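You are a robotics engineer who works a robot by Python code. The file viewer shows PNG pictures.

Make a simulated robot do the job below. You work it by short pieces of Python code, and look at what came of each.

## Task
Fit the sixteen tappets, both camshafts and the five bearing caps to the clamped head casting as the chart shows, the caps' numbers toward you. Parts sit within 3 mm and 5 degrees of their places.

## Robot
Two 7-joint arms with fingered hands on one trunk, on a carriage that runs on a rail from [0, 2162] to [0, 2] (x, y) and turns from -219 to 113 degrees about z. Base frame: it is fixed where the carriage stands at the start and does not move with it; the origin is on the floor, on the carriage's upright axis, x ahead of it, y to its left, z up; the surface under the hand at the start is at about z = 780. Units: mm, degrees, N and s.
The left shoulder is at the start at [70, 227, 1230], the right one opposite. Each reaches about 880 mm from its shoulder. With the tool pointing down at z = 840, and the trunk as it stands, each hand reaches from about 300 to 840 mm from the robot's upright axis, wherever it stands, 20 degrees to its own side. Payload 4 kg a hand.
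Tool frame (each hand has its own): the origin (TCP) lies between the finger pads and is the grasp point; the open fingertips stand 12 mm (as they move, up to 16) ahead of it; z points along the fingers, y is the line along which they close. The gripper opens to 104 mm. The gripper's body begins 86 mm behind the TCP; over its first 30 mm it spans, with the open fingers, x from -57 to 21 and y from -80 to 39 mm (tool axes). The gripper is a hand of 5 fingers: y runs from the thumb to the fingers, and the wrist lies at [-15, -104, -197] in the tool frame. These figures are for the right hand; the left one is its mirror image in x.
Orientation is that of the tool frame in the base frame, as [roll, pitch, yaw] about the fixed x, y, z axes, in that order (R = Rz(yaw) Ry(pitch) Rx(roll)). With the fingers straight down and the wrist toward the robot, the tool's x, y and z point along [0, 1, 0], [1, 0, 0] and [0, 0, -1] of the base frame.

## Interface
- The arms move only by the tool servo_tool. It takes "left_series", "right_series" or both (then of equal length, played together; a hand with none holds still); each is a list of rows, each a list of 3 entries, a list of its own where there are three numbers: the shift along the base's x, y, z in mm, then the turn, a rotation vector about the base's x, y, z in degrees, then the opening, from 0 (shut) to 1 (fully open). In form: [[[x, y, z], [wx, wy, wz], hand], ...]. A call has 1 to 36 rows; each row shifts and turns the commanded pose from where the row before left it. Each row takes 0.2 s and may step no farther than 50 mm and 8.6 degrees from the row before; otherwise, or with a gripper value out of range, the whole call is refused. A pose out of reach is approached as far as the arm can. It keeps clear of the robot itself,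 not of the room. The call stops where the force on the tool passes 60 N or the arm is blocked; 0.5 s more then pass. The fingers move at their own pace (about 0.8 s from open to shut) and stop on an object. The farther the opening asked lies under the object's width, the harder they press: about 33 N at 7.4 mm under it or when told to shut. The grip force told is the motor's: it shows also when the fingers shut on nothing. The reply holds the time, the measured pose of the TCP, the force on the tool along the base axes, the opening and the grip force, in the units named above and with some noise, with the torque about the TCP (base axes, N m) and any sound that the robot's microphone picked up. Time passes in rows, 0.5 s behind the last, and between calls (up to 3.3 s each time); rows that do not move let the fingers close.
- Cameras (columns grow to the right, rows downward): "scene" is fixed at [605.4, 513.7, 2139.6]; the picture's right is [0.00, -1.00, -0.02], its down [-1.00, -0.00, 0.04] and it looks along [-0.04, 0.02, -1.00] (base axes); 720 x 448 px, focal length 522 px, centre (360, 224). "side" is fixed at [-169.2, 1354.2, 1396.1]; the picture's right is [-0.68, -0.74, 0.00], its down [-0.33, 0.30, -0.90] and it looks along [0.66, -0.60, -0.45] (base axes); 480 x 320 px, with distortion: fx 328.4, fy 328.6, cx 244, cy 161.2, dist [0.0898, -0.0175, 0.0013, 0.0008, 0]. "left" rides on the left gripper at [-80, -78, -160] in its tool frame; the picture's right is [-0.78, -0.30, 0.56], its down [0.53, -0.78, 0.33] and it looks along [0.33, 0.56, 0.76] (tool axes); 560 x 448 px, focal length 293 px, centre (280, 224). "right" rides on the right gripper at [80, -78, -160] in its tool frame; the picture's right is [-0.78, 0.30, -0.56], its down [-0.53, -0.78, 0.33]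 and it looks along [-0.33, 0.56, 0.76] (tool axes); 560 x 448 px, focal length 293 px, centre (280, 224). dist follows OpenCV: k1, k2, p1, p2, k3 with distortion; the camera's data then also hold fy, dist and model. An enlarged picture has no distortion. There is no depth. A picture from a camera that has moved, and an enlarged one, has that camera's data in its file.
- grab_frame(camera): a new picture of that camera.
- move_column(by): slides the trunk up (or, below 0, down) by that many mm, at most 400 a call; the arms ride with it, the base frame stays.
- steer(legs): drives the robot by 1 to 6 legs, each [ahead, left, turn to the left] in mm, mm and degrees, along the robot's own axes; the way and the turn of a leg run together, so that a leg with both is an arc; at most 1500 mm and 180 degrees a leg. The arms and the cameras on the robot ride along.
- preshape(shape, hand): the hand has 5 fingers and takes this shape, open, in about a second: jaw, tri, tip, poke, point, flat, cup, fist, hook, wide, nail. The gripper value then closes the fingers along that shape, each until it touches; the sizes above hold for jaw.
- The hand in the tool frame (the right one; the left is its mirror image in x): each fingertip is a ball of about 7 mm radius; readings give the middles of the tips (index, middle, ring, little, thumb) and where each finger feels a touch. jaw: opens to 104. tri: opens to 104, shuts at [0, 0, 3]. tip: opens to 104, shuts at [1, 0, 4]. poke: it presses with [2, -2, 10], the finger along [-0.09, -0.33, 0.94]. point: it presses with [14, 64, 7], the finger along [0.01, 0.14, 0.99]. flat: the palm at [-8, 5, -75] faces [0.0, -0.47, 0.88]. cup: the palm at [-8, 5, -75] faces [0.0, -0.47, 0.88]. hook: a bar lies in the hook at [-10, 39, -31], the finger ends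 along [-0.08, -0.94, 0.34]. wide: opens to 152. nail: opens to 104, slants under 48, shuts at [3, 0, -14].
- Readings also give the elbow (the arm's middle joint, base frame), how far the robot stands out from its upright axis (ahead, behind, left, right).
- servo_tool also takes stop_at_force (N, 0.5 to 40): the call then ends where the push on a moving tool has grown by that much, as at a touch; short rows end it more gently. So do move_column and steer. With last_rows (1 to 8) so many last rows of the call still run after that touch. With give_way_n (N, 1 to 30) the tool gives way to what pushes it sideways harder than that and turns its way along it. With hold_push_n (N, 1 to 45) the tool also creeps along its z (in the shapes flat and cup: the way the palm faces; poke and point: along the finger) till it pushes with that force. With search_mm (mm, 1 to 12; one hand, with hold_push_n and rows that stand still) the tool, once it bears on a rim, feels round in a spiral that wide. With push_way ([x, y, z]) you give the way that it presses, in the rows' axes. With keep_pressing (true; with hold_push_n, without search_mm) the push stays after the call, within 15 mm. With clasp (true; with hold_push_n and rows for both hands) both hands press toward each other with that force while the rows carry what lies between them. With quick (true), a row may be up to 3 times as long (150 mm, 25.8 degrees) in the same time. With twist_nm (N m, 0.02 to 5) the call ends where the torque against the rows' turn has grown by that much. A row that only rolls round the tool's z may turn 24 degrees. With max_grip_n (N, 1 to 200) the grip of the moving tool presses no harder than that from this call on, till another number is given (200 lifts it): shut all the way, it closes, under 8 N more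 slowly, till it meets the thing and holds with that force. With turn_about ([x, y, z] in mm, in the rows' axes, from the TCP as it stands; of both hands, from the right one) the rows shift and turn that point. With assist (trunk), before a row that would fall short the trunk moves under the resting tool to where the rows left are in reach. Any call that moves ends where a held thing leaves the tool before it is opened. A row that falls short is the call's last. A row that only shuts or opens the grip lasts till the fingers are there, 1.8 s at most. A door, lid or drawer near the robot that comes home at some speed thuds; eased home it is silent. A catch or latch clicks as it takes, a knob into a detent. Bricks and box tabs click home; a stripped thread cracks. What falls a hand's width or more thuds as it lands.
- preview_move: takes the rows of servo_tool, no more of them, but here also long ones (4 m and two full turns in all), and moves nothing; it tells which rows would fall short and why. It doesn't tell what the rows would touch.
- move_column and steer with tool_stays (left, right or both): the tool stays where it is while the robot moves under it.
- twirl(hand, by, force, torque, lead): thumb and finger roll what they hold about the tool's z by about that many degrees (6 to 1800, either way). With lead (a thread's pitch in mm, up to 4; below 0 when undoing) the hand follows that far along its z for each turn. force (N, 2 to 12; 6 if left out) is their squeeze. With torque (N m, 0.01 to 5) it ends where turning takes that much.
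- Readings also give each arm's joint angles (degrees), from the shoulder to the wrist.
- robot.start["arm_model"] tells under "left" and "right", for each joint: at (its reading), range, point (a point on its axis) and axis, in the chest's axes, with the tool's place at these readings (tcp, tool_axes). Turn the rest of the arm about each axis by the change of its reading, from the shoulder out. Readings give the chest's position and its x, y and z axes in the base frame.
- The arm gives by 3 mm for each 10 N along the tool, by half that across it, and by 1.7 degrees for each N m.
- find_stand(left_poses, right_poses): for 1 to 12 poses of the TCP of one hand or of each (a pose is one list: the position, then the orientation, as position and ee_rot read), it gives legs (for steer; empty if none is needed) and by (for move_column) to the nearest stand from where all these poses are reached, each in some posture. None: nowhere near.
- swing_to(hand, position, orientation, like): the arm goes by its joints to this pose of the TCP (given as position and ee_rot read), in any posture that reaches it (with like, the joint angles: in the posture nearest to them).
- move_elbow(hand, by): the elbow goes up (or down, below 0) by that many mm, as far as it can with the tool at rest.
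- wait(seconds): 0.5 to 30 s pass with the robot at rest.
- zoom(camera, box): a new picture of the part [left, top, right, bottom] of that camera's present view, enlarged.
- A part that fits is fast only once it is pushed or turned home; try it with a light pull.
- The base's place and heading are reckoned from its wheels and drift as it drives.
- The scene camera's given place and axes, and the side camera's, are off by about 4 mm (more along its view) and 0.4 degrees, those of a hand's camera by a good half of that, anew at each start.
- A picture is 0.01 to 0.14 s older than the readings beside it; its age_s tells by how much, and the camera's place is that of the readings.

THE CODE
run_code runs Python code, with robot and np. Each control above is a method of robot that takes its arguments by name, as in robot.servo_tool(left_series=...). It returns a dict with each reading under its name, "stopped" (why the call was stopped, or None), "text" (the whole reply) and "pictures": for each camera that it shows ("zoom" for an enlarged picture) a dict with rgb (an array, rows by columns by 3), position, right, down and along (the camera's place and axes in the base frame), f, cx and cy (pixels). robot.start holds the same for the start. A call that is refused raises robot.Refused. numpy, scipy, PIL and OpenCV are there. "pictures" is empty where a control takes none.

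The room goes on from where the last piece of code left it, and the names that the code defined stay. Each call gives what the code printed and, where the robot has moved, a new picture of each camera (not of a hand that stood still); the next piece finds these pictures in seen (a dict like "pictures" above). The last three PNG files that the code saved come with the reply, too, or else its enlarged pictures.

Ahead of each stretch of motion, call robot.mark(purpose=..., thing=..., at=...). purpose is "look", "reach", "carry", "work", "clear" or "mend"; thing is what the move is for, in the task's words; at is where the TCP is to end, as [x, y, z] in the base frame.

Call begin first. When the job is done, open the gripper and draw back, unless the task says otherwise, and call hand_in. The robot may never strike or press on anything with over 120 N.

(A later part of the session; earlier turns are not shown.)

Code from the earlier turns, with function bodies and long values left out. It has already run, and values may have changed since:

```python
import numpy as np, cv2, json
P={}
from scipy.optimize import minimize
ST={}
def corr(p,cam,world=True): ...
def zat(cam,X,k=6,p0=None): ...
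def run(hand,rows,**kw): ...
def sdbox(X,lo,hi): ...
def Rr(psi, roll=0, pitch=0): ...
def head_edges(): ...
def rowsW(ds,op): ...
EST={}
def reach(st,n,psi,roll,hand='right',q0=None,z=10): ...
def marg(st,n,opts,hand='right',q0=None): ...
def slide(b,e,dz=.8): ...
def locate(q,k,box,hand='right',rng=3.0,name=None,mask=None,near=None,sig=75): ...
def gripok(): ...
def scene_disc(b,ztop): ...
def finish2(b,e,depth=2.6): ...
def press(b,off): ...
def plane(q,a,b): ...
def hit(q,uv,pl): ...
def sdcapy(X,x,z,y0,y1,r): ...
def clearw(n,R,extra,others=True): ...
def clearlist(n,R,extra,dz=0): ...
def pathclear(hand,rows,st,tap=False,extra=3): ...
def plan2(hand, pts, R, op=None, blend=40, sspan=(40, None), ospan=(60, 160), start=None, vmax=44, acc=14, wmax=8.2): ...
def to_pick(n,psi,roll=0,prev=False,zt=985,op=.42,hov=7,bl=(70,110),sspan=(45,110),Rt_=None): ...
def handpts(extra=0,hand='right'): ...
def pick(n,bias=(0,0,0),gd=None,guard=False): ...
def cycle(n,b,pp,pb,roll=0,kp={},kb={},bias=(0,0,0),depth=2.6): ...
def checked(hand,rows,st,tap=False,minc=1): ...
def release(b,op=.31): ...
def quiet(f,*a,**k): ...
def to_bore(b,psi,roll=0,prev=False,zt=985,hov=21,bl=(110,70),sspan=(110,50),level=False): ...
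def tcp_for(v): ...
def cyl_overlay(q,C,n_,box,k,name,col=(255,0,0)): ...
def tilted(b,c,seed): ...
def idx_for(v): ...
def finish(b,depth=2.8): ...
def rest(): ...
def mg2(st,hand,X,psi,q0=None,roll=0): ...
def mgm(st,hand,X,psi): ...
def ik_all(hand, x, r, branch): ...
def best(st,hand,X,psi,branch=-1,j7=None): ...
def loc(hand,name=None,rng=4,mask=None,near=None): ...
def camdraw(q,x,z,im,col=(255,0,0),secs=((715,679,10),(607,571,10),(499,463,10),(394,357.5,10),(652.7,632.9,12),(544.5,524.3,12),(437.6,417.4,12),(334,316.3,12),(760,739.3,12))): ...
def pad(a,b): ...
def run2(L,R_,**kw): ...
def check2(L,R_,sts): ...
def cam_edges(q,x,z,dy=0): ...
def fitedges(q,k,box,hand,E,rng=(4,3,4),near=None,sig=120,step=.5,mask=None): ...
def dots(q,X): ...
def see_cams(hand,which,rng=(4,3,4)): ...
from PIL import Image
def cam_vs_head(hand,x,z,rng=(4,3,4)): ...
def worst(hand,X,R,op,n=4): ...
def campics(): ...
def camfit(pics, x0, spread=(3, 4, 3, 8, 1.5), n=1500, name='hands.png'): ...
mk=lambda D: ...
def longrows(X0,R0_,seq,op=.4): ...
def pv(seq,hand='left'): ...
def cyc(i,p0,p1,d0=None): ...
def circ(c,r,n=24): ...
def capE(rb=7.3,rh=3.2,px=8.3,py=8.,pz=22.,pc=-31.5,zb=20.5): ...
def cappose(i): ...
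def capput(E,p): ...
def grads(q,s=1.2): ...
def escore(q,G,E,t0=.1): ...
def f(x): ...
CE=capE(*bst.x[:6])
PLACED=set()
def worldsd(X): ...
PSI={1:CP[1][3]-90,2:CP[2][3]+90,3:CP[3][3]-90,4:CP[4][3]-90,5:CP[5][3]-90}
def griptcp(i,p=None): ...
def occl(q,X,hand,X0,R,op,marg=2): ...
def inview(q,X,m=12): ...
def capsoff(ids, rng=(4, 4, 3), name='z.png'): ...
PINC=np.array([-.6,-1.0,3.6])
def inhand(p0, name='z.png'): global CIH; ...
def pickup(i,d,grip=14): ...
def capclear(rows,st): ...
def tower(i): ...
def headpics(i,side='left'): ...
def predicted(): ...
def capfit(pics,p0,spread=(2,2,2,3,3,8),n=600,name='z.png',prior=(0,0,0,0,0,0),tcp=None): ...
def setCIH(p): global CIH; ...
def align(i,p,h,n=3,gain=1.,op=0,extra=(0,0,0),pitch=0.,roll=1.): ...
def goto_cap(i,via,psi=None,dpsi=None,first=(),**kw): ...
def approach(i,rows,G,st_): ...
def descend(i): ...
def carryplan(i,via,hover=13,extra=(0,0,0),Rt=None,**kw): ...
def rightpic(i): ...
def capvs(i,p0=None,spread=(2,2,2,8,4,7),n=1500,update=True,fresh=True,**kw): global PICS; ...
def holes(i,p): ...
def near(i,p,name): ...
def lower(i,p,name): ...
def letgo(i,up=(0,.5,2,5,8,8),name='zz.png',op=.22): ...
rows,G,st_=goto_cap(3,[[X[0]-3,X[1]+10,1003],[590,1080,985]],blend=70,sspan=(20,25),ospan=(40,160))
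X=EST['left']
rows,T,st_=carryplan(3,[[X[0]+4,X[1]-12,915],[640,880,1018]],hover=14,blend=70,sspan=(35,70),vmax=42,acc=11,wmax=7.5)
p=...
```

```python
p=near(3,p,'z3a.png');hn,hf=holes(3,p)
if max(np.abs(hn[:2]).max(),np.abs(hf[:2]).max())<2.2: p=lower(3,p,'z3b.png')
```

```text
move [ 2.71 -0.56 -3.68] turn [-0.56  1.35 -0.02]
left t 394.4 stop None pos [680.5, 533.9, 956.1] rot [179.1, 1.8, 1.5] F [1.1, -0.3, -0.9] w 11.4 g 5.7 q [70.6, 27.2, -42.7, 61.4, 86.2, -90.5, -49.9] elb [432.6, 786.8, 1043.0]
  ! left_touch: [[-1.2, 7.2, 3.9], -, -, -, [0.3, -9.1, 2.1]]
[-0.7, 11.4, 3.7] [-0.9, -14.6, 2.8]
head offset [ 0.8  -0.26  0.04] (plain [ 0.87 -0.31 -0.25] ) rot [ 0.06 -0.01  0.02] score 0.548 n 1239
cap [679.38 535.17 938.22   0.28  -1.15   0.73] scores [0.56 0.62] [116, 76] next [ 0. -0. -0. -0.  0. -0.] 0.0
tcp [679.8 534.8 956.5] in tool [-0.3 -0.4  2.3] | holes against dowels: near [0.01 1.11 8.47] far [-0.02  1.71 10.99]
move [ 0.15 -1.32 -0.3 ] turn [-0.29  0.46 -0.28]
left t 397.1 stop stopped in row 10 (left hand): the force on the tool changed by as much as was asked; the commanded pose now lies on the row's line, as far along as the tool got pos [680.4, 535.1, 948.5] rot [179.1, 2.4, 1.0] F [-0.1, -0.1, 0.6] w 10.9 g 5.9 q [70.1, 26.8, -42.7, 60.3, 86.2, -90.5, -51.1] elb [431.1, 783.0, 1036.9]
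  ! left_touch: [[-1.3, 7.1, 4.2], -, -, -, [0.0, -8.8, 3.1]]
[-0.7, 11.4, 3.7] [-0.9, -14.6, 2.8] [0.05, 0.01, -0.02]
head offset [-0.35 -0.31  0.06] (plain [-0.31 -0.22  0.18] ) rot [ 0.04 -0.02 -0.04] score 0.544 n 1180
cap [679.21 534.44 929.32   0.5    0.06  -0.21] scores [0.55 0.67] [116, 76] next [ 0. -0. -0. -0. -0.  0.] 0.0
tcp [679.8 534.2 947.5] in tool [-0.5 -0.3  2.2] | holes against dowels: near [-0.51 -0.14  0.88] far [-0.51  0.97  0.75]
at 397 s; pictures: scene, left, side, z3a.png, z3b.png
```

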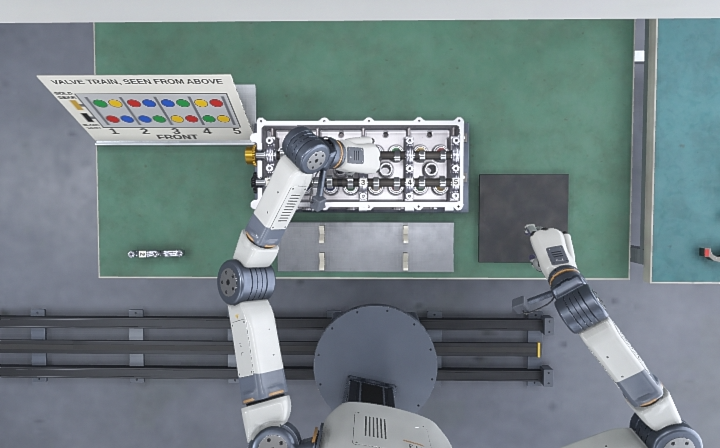

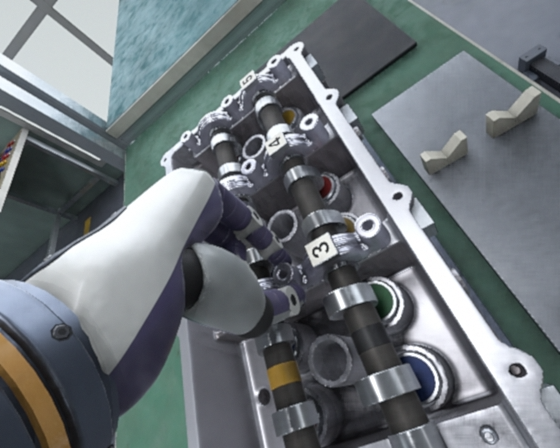

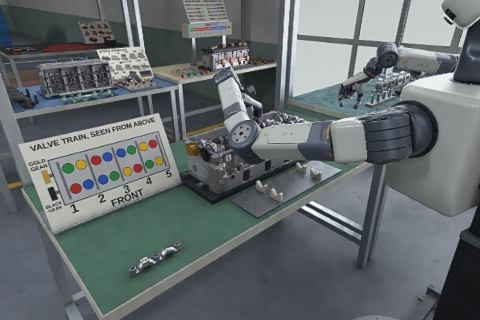

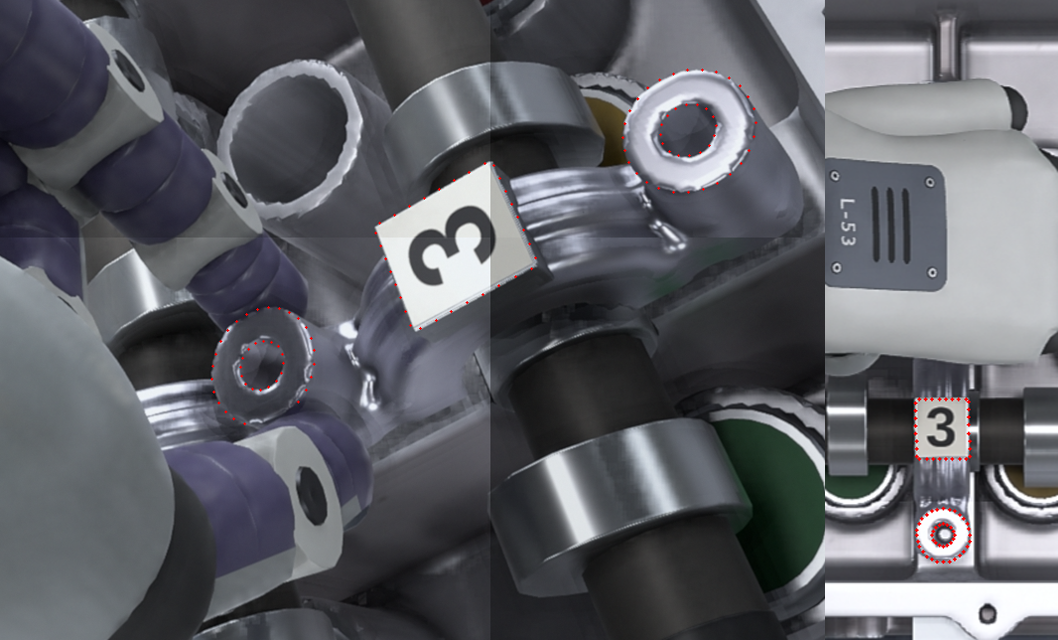

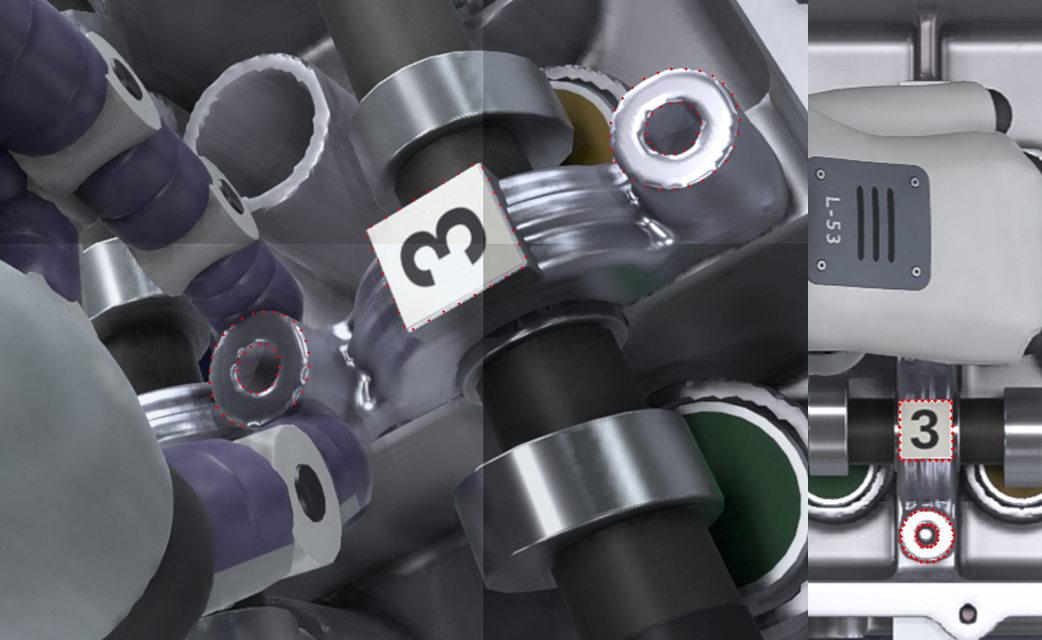

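```python
p=letgo(3,name='z3c.png')
X=EST['left'];rows,G,st_=goto_cap(2,[[X[0]-3,X[1]+15,1003],[540,950,1003]],blend=70,sspan=(40,30),ospan=(40,160))
print(len(rows),np.sum([x[1] for x in rows],0))
ext=longrows(G+[0,0,22],Rr(PSI[2]),[(G,PSI[2],0),(G+[0,0,110],PSI[2],0),([620,860,1015],45,44),([680,642,1000],93,48),([680,642,945],93,0)],op=.2)
print(robot.preview_move(left_series=rows+ext)['text'][:600])
ch=ST['chest position'];stt=(497.5,-11.8,ch[2])
for ps in(80,90): print(ps,mg2(stt,'left',np.array([680,642,948.]),ps,q0=[60,40,-50,70,40,-90,110]))
```

```text
left t 399.3 stop None pos [679.3, 532.8, 971.6] rot [179.1, 2.4, 1.0] F [0.2, -1.0, 0.2] w 22.2 g 0.0 q [72.3, 26.4, -42.3, 60.0, 86.4, -92.3, -49.8] elb [438.8, 778.8, 1054.8]
head offset [-0.09 -0.86  0.11] (plain [-0.07 -0.78  0.15] ) rot [ 0.04 -0.03 -0.01] score 0.56 n 1233
cap [679.28 534.36 929.15   0.5    0.33  -0.64] scores [0.59 0.68] [100, 76] next [-0.  0.  0. -0.  0.  0.] 0.0
tcp [679.9 533.3 970.8] in tool [-0.5 -0.3  2.2] | holes against dowels: near [-0.51 -0.34  1.01] far [-0.52  0.77  0.29]
19 [ 2.65  -1.224 90.1  ]
every row is in reach
left fingertips at the last pose, as now bent (base frame): [[679.0, 661.0, 942.0], [671.0, 638.0, 994.0], [655.0, 634.0, 1002.0], [645.0, 632.0, 1008.0], [681.0, 622.0, 943.0]]
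80 (7, 6, [441, 785, 1182], [101, 29, -106, 72, 75, -108, 131])
90 (6, 6, [444, 766, 1188], [102, 25, -109, 66, 81, -109, 137])
at 399 s; pictures: scene, left, side, z3c.png
```

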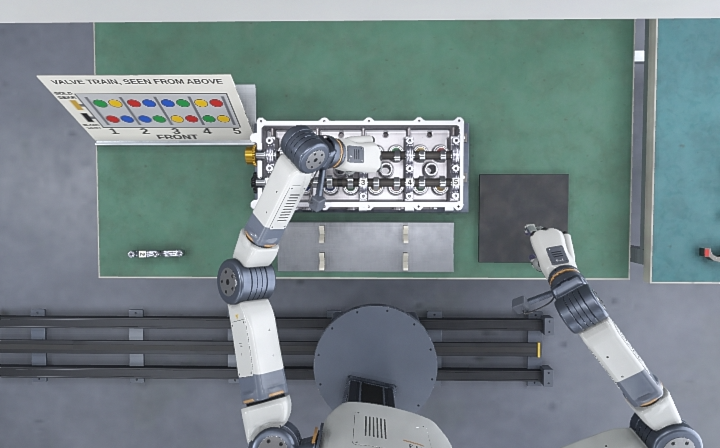

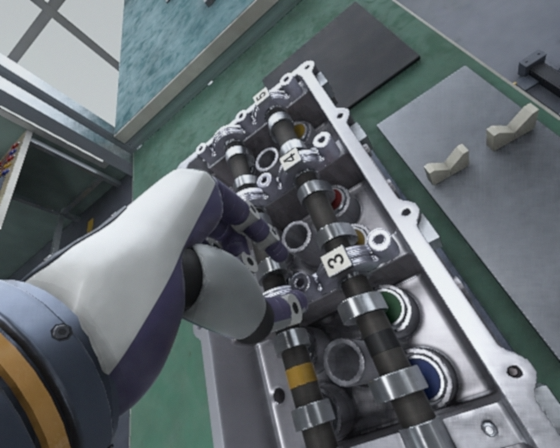

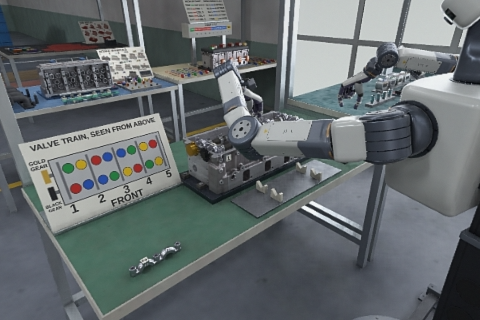

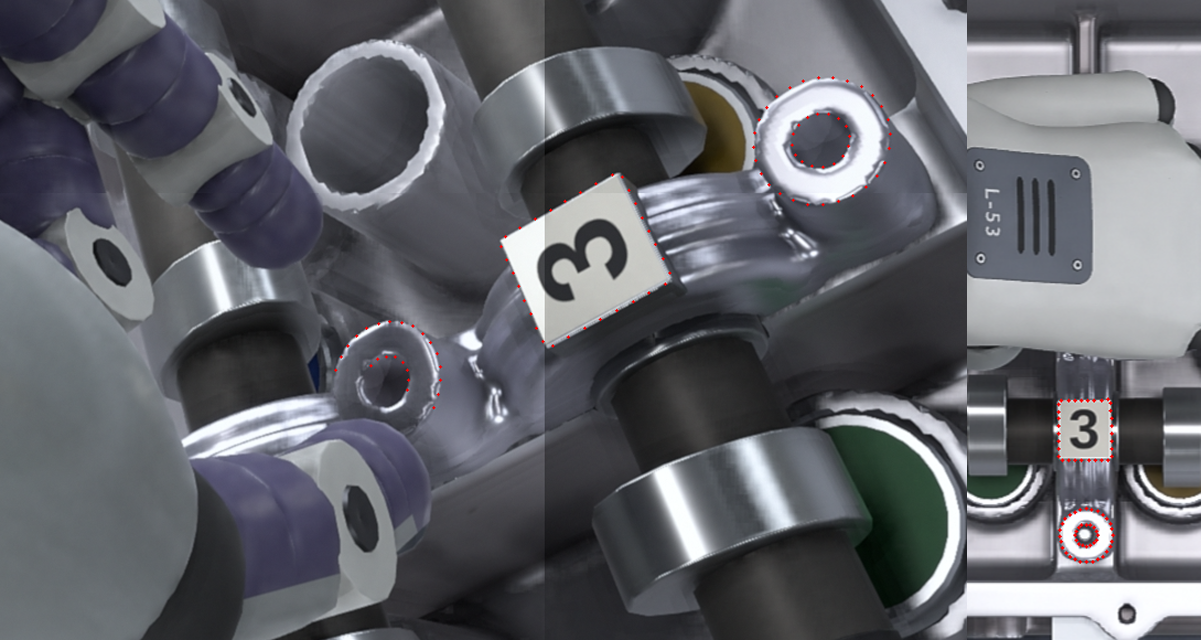

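```python
for al in(0,10,15,20):
    print(al,[mg2(stt,'left',np.array([680,642,z]),90,q0=[100,25,-105,66,81,-105,137],roll=al) for z in(948.,1000.)],mg2(stt,'left',G,1,q0=[35,80,-42,66,80,-60,0],roll=al))
    R=Rr(90,al);S=handpts(-5,'left');Y=np.array([680,642,928.5+15])-R@PINC+S[:,:3]@R.T;D=worldsd(Y);D['cap']=sdbox(Y-P['t2'],[-71,-8,0],[71,8,24.5]);D['cap'][:13]=99;D['cap'][18:25]=99
    print('   ',sorted((round((v-S[:,3]).min(),1),k) for k,v in D.items())[:4])
```

```text
0 [(8, 6, [443, 762, 1201], [104, 24, -115, 66, 85, -107, 137]), (6, 6, [435, 757, 1234], [111, 23, -117, 65, 89, -109, 134])] (38, 2, [109, 1040, 1182], [55, 109, -93, 93, 113, -17, -17])
    [(np.float64(7.8), 'black'), (np.float64(7.8), 't2'), (np.float64(8.3), 'gold'), (np.float64(11.3), 'cap')]
10 [(10, 6, [438, 787, 1198], [104, 29, -112, 77, 78, -105, 148]), (9, 6, [429, 783, 1234], [111, 28, -115, 76, 83, -106, 145])] (35, 5, [95, 1043, 1143], [78, 108, -108, 86, 129, -29, -33])
    [(np.float64(7.7), 't2'), (np.float64(7.8), 'black'), (np.float64(8.3), 'gold'), (np.float64(11.2), 'cap')]
15 [(10, 6, [436, 798, 1192], [103, 31, -110, 81, 73, -105, 153]), (9, 6, [427, 794, 1230], [111, 30, -113, 81, 79, -106, 150])] (30, 5, [95, 1043, 1128], [87, 108, -114, 82, 134, -35, -37])
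    [(np.float64(7.6), 't2'), (np.float64(7.8), 'black'), (np.float64(8.2), 'gold'), (np.float64(11.1), 'cap')]
20 [(9, 6, [435, 808, 1181], [101, 33, -107, 86, 67, -106, 157]), (9, 6, [426, 805, 1223], [109, 32, -111, 85, 74, -106, 155])] (25, 5, [98, 1043, 1115], [94, 108, -120, 77, 139, -40, -40])
    [(np.float64(7.6), 't2'), (np.float64(7.8), 'black'), (np.float64(8.2), 'gold'), (np.float64(10.1), 'cap')]
at 399 s; pictures: none, as the robot has not moved
```

```python
if approach(2,rows,G,st_) and np.abs((G-EST['left'])[:2]).max()<4:
    d,r=descend(2)
    if r['stopped'] is None and np.abs(d).max()<2.5: p=pickup(2,d*.7,grip=6)
```

```text
rows 19 clear [11, 18, 31, 43, 44, 40, 39, 39, 46, 62, 91, 125, 158, 132, 105, 70, 38, 19, 12]
left t 403.6 stop None pos [471.4, 1078.6, 820.9] rot [179.7, -0.1, 91.2] F [-0.6, 0.6, 0.2] w 33.3 g 0.1 q [38.3, 111.4, -79.6, 95.5, 124.1, -14.5, -22.4] elb [119.8, 1035.0, 1213.4]
caps offset [-0.16  0.44  0.55] score 0.85 93 tcp [ 471.5 1077.5  820.5]
to grip [ -2.    1.4 -22.6] [-0.2   0.16 -0.02]
left t 405.1 stop None pos [466.3, 1080.9, 798.3] rot [179.7, -0.1, 91.2] F [-0.3, 0.0, -0.7] w 31.0 g 0.0 q [41.0, 109.4, -84.3, 94.2, 125.4, -12.5, -25.2] elb [119.8, 1037.8, 1204.7]
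caps offset [0.25 1.04 0.02] score 0.77 92 tcp [ 467.1 1079.6  798.3]
to grip [ 2.5 -0.7 -0.3]
left t 406.8 stop None pos [467.8, 1080.1, 798.1] rot [179.7, -0.1, 91.2] F [-0.2, 0.3, 0.6] w 8.0 g 6.1 q [40.7, 109.1, -83.9, 93.9, 125.2, -12.6, -24.9] elb [123.5, 1038.6, 1204.0]
  ! left_touch: [[-2.0, 6.2, 4.9], -, -, -, [-0.1, -10.0, 3.8]]
[-2.6, 10.9, 5.0] [0.1, -15.6, 2.9] True
left t 408.0 stop None pos [468.6, 1079.8, 819.0] rot [179.7, -0.1, 91.2] F [-0.7, -0.1, -0.8] w 8.9 g 5.8 q [39.6, 111.5, -80.8, 95.5, 124.1, -14.6, -22.9] elb [113.7, 1036.1, 1213.7]
  ! left_touch: [[-1.7, 6.5, 4.1], -, -, -, [-1.2, -10.4, 3.1]]
cap [ 468.25 1077.39  801.02  -91.36   -0.63   -3.97] scores [0.44] [85] next [ 0.   0.  -0.   0.1  0.2  0.1] 0.0
in tool [-1.71 -0.58  3.01]
at 408 s; pictures: scene, left, side, z.png
```

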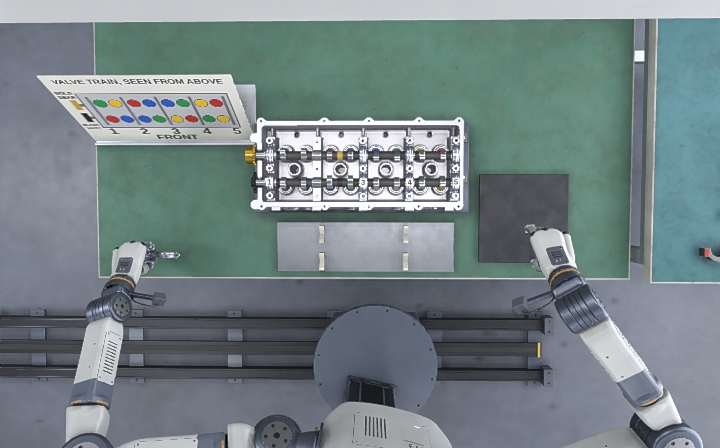

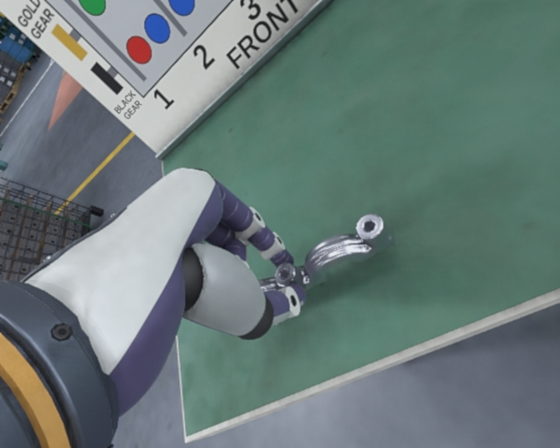

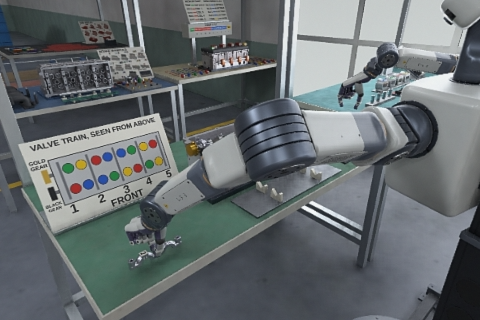

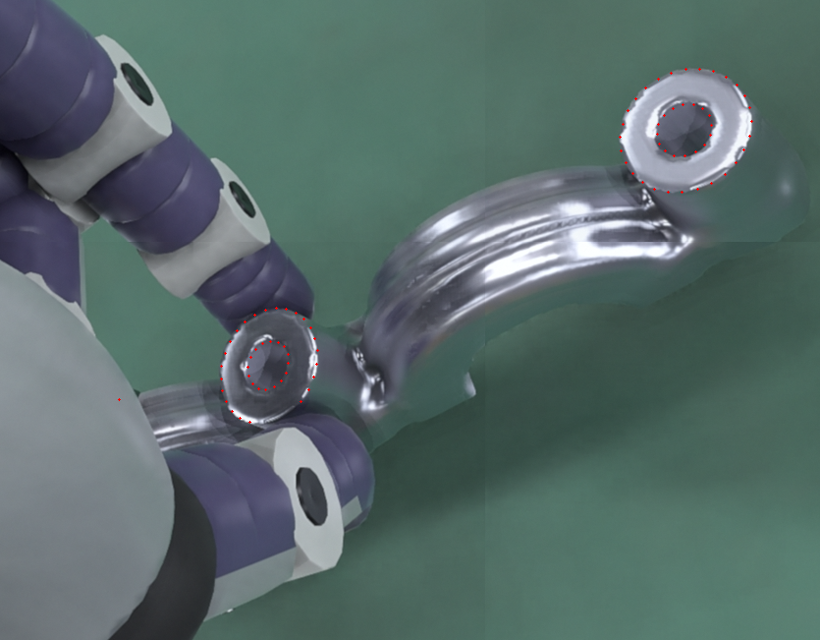

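```python
setCIH(p*[1,1,1,1,.8,.7])
X=EST['left'];rows,T,st_=carryplan(2,[[X[0]+10,X[1]-12,915],[590,880,1012]],hover=15,blend=70,sspan=(60,50),vmax=38,acc=10,wmax=6.5)
print(np.sum([x[1] for x in rows],0))
if np.sum([x[1][2] for x in rows])>70 and checked('left',rows,st_) and min(capclear(rows,st_)[:-4])>10:
    robot.mark(purpose='carry',thing='bearing cap 2',at=(T-[0,0,15]).round().tolist())
    r=run('left',rows);EST['left']=T.copy();print(r['left_fingertips'][0],r['left_fingertips'][4]);p=capvs(2,name='z2.png')
```

```text
23 cap clear [21, 30, 48, 74, 104, 129, 138, 116, 97, 82, 65, 50, 39, 36, 34, 34, 35, 35, 36, 32, 16, 2, -4]
[ 2.569 -1.828 91.353]
rows 23 clear [31, 39, 58, 84, 114, 138, 154, 165, 157, 137, 117, 100, 83, 65, 51, 46, 44, 43, 45, 43, 32, 21, 16]
left t 415.6 stop None pos [677.9, 642.8, 962.6] rot [177.0, -0.4, -177.5] F [0.5, 1.0, -1.4] w 8.7 g 6.3 q [106.8, 20.8, -119.7, 62.8, 89.4, -108.3, 137.8] elb [441.5, 745.7, 1217.3]
  ! left_touch: [[-1.6, 6.5, 4.6], -, -, -, [-1.3, -10.5, 3.1]]
[-2.6, 10.9, 5.0] [-0.8, -15.0, 3.4]
head offset [-0.27  2.18  0.55] (plain [-0.31  2.19  0.53] ) rot [ 0.03  0.02 -0.04] score 0.522 n 770
cap [681.44 640.49 941.53   2.37   0.03   1.06] scores [0.52 0.34] [86, 74] next [-0.  0. -0.  0.  0. -0.] 0.0
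tcp [679.8 640.4 961.2] in tool [-1.6 -0.2  3.6] | holes against dowels: near [ 1.48 -3.98 13.07] far [ 1.38  1.24 13.  ]
at 416 s; pictures: scene, left, side, z2.png
```

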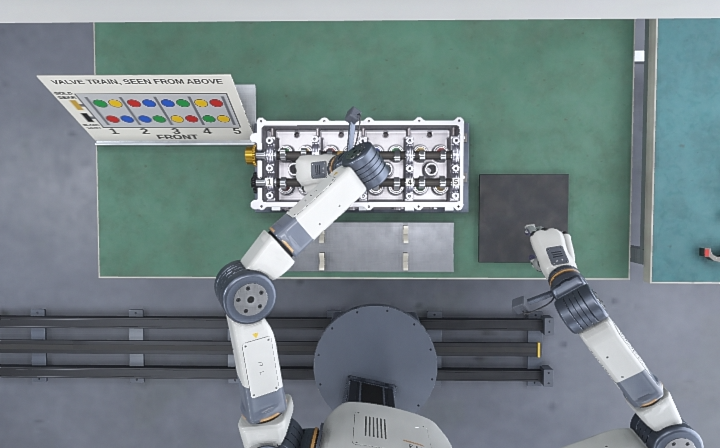

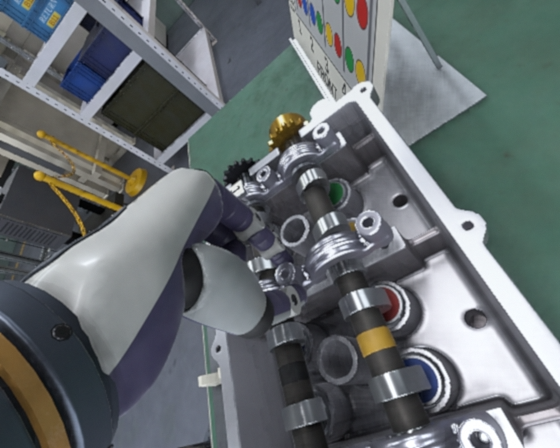

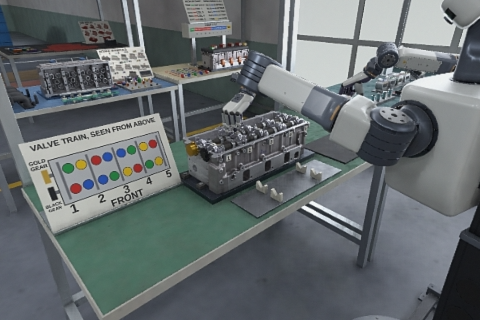

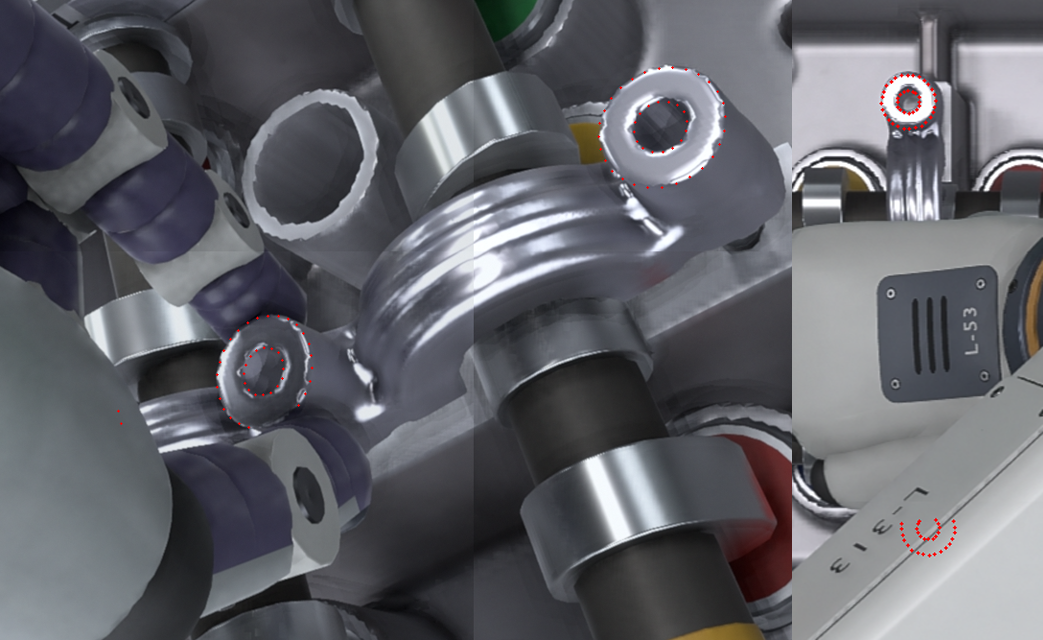

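```python
_occl=occl if '_occl' not in globals() else _occl
def occl(q,X,hand,X0,R,op,marg=2):
    o=_occl(q,X,hand,X0,R,op,marg)
    if q.get('hide') is not None: o=o|q['hide'](X)
    return o
def sidepic():
    q=corr(zat('side',np.array([680,660,945.]),5),'side')
    E=np.vstack([capput(CE,np.r_[tower(i)+[0,0,.8],0,0,0]) for i in(1,)]+[np.array([np.r_[e[:3],np.cross(e[3:],[0,0,1])] for e in head_edges() if e[2]>935])]);E=E[inview(q,E[:,:3],15)];G=grads(q,1.3)
    f=lambda d:-escore(q,G,E+np.r_[q['right']*d[0]+q['down']*d[1],0,0,0],.1).mean();c=min((f((a,b)),a,b) for a in np.arange(-4,4.1,.4) for b in np.arange(-4,4.1,.4))
    s=minimize(f,c[1:],method='Nelder-Mead',options=dict(initial_simplex=np.vstack([c[1:],np.array(c[1:])+.2*np.eye(2)])));print('side offset',s.x.round(2),round(-s.fun,2),len(E));q['position']=q['position']-q['right']*s.x[0]-q['down']*s.x[1];q['E']=E;return q
def capvs(i,p0=None,spread=(2,2,2,8,4,7),n=1500,update=True,fresh=True,**kw):
    global PICS
    if fresh: PICS=headpics(i)+(sidepic(),)
    q,q2,qs,qd=PICS;qs['hide']=lambda X:X[:,0]<720;q2['hide']=lambda X:X[:,0]<665
    p=capfit([(q2,1),(qs,.7),(qd,.5)],predicted() if p0 is None else p0,spread=spread,n=n,**kw);T=tower(i)
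    if update: setCIH(p)
    hn,hf=holes(i,p);print('tcp',EST['left'].round(1),'in tool',CIH[0].round(1),'| holes against dowels: near',hn.round(2),'far',hf.round(2));return p
p=capvs(2,name='z2.png');Image.fromarray(dots(PICS[3],PICS[3]['E'][:,:3])).resize((960,640)).save('side.png')
```

```text
head offset [-0.28  2.18  0.55] (plain [-0.31  2.17  0.56] ) rot [ 0.03  0.02 -0.04] score 0.523 n 770
side offset [0.31 0.13] 0.6 321
cap [681.82 639.99 942.32   2.5    0.11   0.36] scores [0.5  0.51 0.45] [84, 44, 148] next [ 0. -0.  0. -0. -0. -0.] 0.0
tcp [679.8 640.4 961.2] in tool [-2.  -0.7  2.8] | holes against dowels: near [ 1.86 -4.81 13.94] far [ 1.74  0.68 13.7 ]
at 416 s; pictures: z2.png, side.png
```

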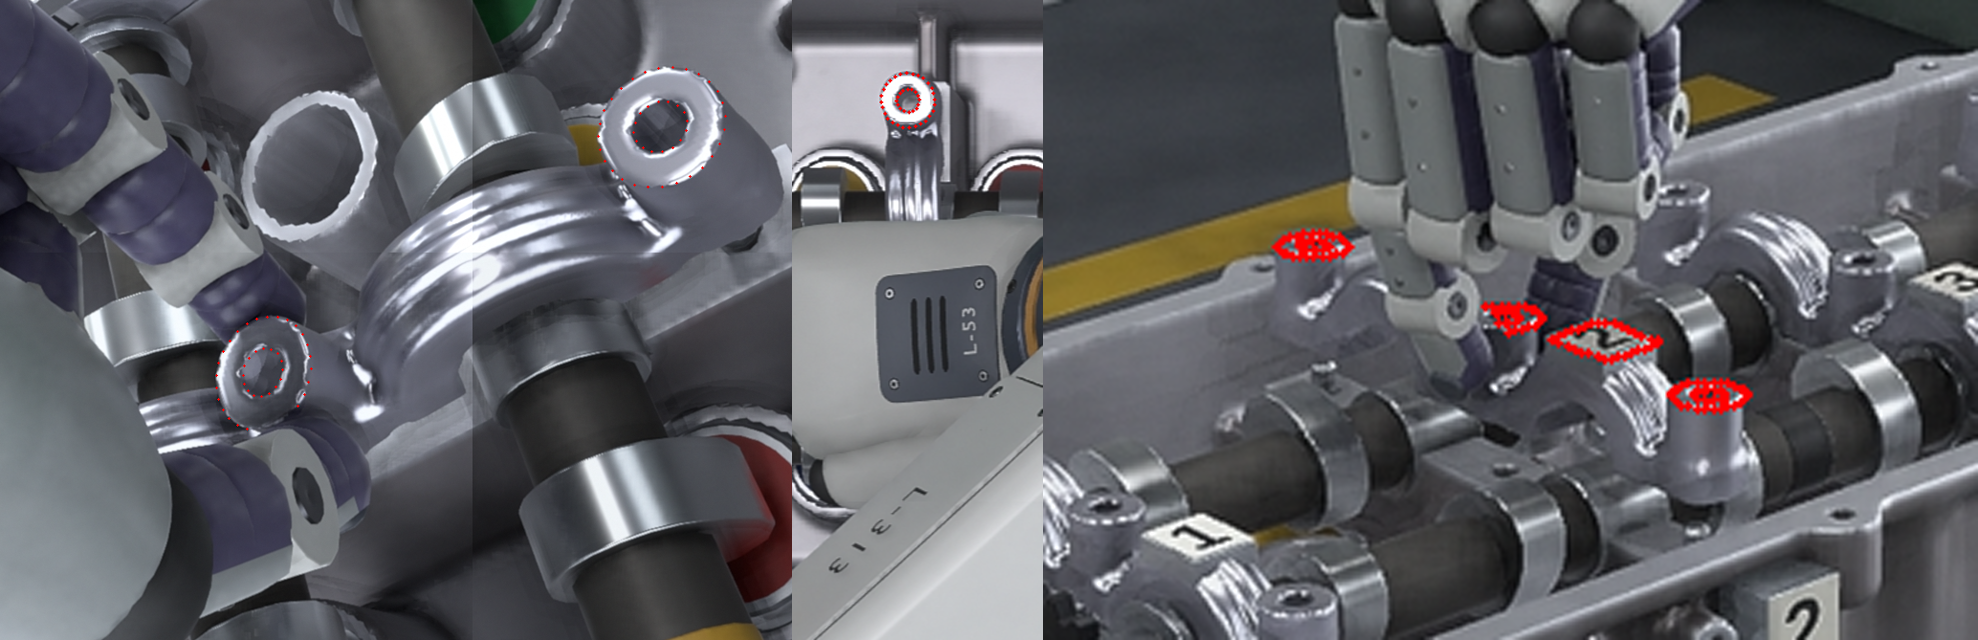

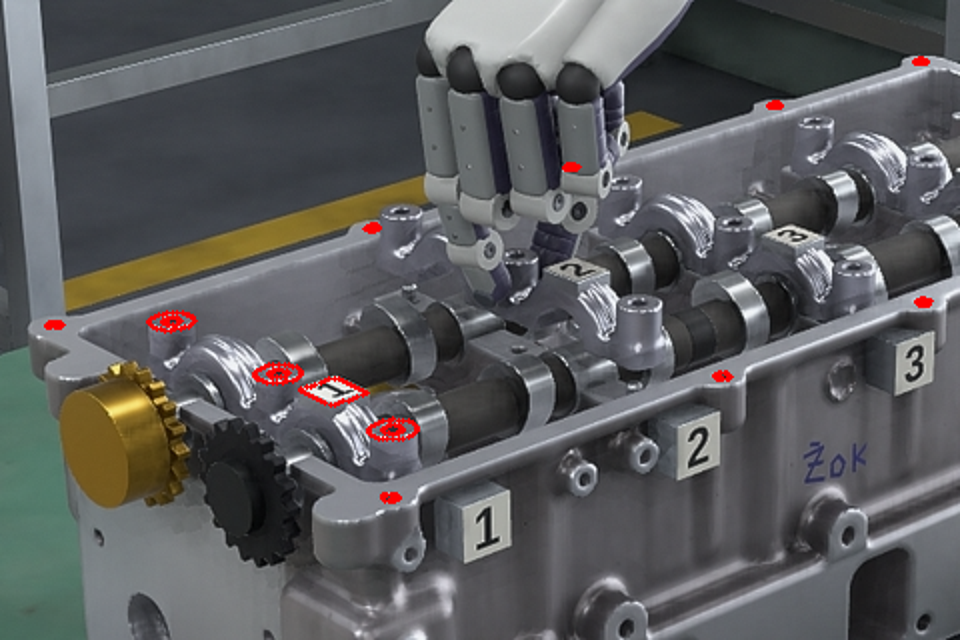

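```python
p=near(2,p,'z2a.png');hn,hf=holes(2,p)
if max(np.abs(hn[:2]).max(),np.abs(hf[:2]).max())<2.2: p=lower(2,p,'z2b.png')
```

```text
move [-1.8   2.22 -4.02] turn [-0.21 -0.07 -2.5 ]
left t 416.7 stop None pos [676.2, 646.4, 958.3] rot [176.9, -0.4, -179.8] F [-0.5, -0.4, -0.1] w 8.7 g 6.2 q [107.1, 22.1, -119.7, 65.3, 88.3, -107.1, 137.2] elb [439.9, 750.8, 1217.0]
  ! left_touch: [[-2.6, 6.2, 5.6], -, -, -, [-0.8, -9.9, 2.3]]
[-2.6, 10.9, 5.0] [-0.8, -15.0, 3.4]
head offset [-1.22  0.81  0.03] (plain [-1.23  0.81  0.05] ) rot [ 0.02  0.01 -0.02] score 0.529 n 762
side offset [0.39 0.11] 0.59 321
cap [680.7  642.9  939.25  -0.03  -0.38   0.25] scores [0.51 0.57 0.47] [85, 44, 146] next [ 0.   0.  -0.  -0.   0.  -0.3] 0.0
tcp [678.5 643.6 957.8] in tool [-2.2 -0.8  2.5] | holes against dowels: near [ 0.82  0.85 10.33] far [ 0.81  0.78 11.17]
move [-0.77 -0.79 -0.3 ] turn [-0.1   0.15  0.03]
left t 418.9 stop stopped in row 9 (left hand): the force on the tool changed by as much as was asked; the commanded pose now lies on the row's line, as far along as the tool got pos [675.7, 645.2, 951.8] rot [176.9, -0.4, -179.8] F [0.0, -0.5, 0.6] w 9.8 g 5.6 q [106.4, 22.2, -119.6, 65.7, 87.9, -106.7, 137.7] elb [440.7, 751.2, 1213.3]
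  ! left_touch: [[-1.6, 6.0, 4.5], -, -, -, [-0.5, -9.9, 2.9]]
[-1.6, 10.3, 3.7] [-1.4, -15.7, 2.9] [0.0, -0.03, 0.02]
head offset [-0.37  1.43  0.02] (plain [-0.47  1.41 -0.3 ] ) rot [ 0.01  0.04 -0.08] score 0.526 n 752
side offset [0.34 0.12] 0.6 321
cap [679.41 642.38 933.05   1.28  -2.98   1.61] scores [0.53 0.56 0.51] [85, 44, 145] next [ 0. -0.  0.  0. -0. -0.] 0.0
tcp [677.7 643.3 951.2] in tool [-1.7 -1.1  2.1] | holes against dowels: near [ 0.34 -0.72  1.3 ] far [0.14 2.1  7.85]
at 419 s; pictures: scene, left, side, z2a.png, z2b.png
```

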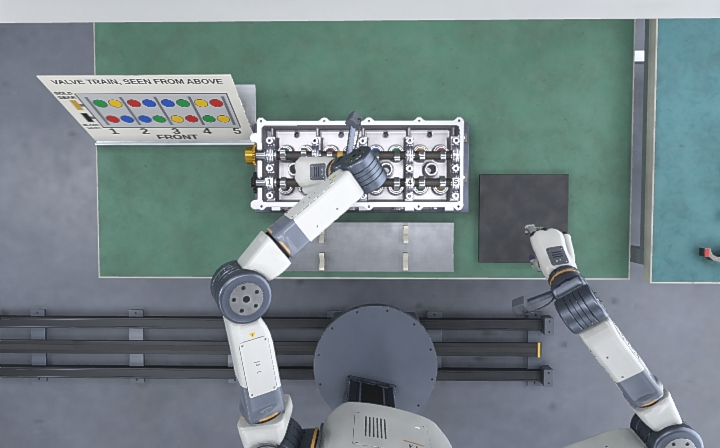

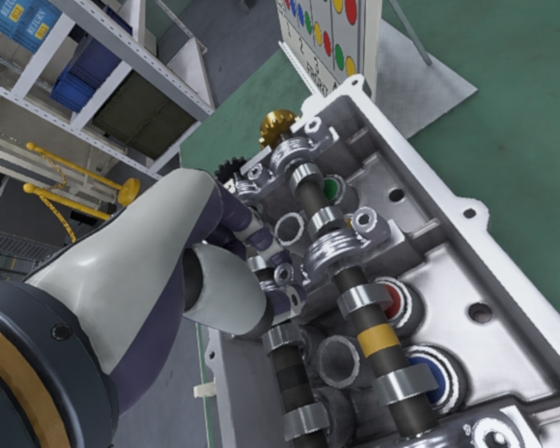

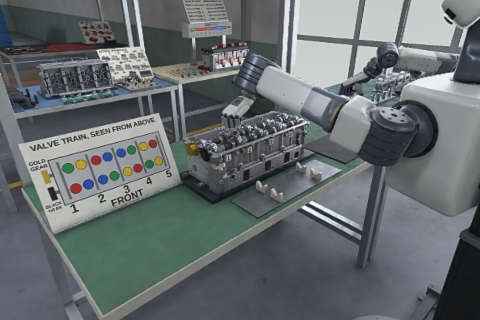

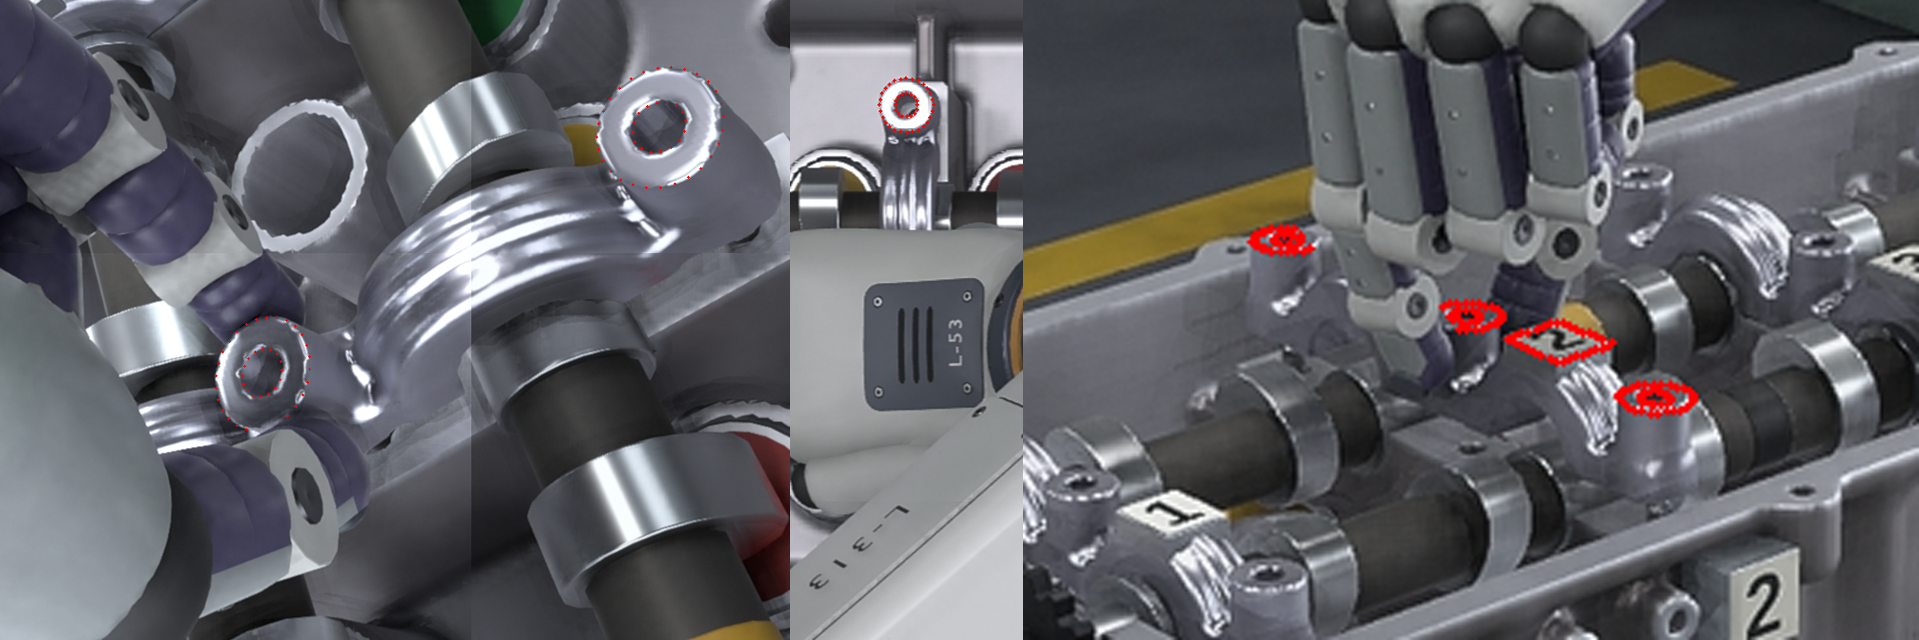

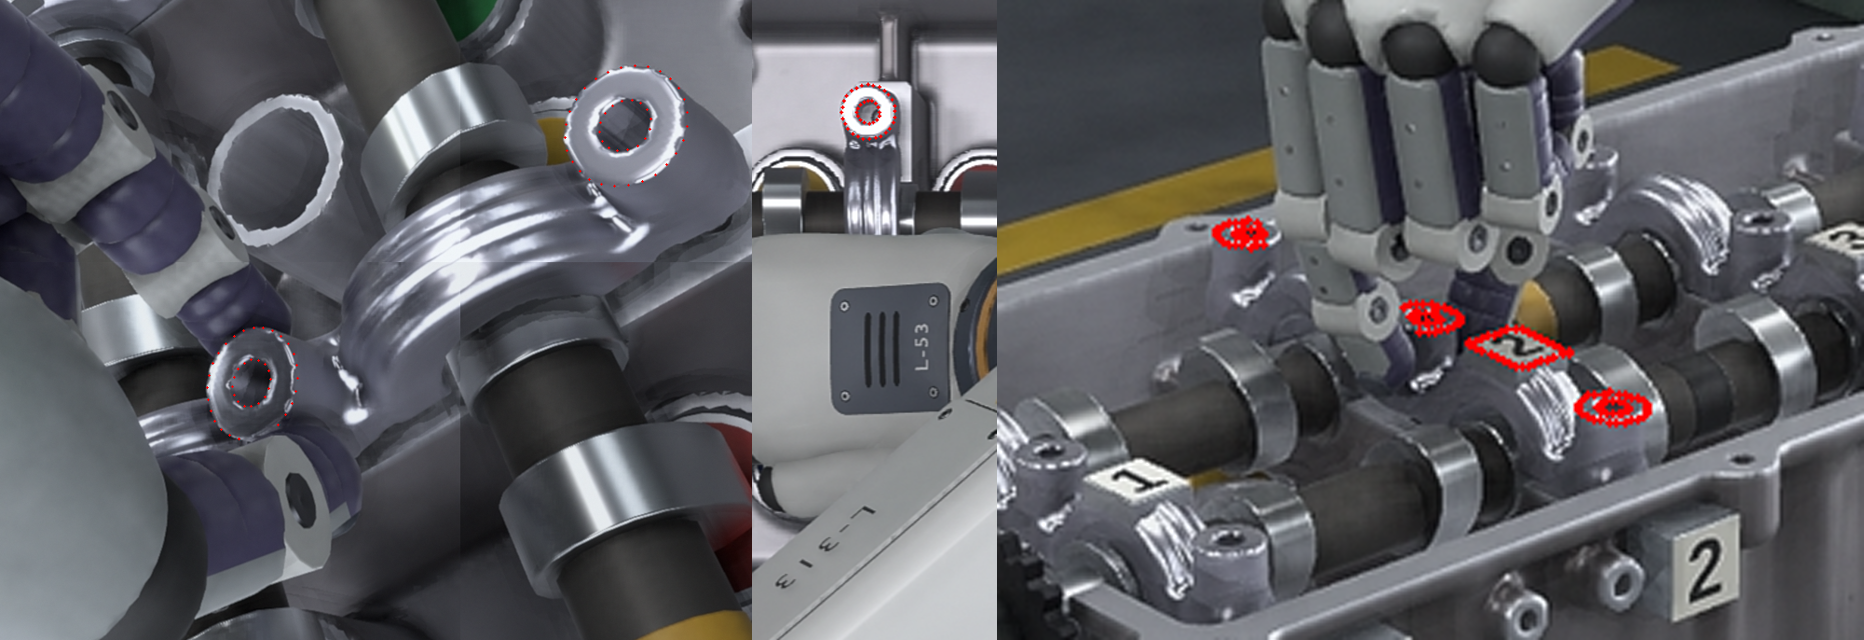

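```python
robot.mark(purpose='work',thing='bearing cap 2',at=(EST['left']+[0,-1.2,-3.6]).round().tolist())
r=run('left',rowsW([[0,-.6,0],[0,-.6,-.1],[0,0,-.4],[0,0,-.8],[0,0,-1],[0,0,-1],[0,0,-1],[0,0,-.8]],0),stop_at_force=3);print(r['left_fingertips'][0],r['left_fingertips'][4],r['left_ft_torque'])
p=capvs(2,spread=(1.5,1.5,2,3,4,4),n=1000,name='z2c.png')
```

```text
left t 420.9 stop None pos [676.2, 644.5, 947.9] rot [176.9, -0.4, -179.8] F [0.9, 0.0, 1.2] w 11.4 g 6.1 q [105.9, 22.1, -119.6, 65.6, 87.8, -106.5, 137.9] elb [441.5, 752.8, 1208.0]
  ! left_touch: [[-0.3, 5.4, 4.2], -, -, -, [-1.0, -9.3, 2.2]]
[-1.6, 10.3, 3.7] [-1.4, -15.7, 2.9] [-0.01, 0.01, -0.04]
head offset [-1.38  1.6   0.76] (plain [-1.5   1.57  0.49] ) rot [-0.01  0.02 -0.08] score 0.515 n 748
side offset [0.36 0.12] 0.6 321
cap [679.25 641.64 929.27   0.04  -0.02  -1.15] scores [0.51 0.64 0.5 ] [83, 44, 148] next [-0.  0. -0. -0.  0.  0.] 0.0
tcp [677.8 642.8 946.8] in tool [-1.5 -1.2  1.5] | holes against dowels: near [-0.73 -0.87  0.75] far [-0.73 -0.79  0.79]
at 421 s; pictures: scene, left, side, z2c.png
```

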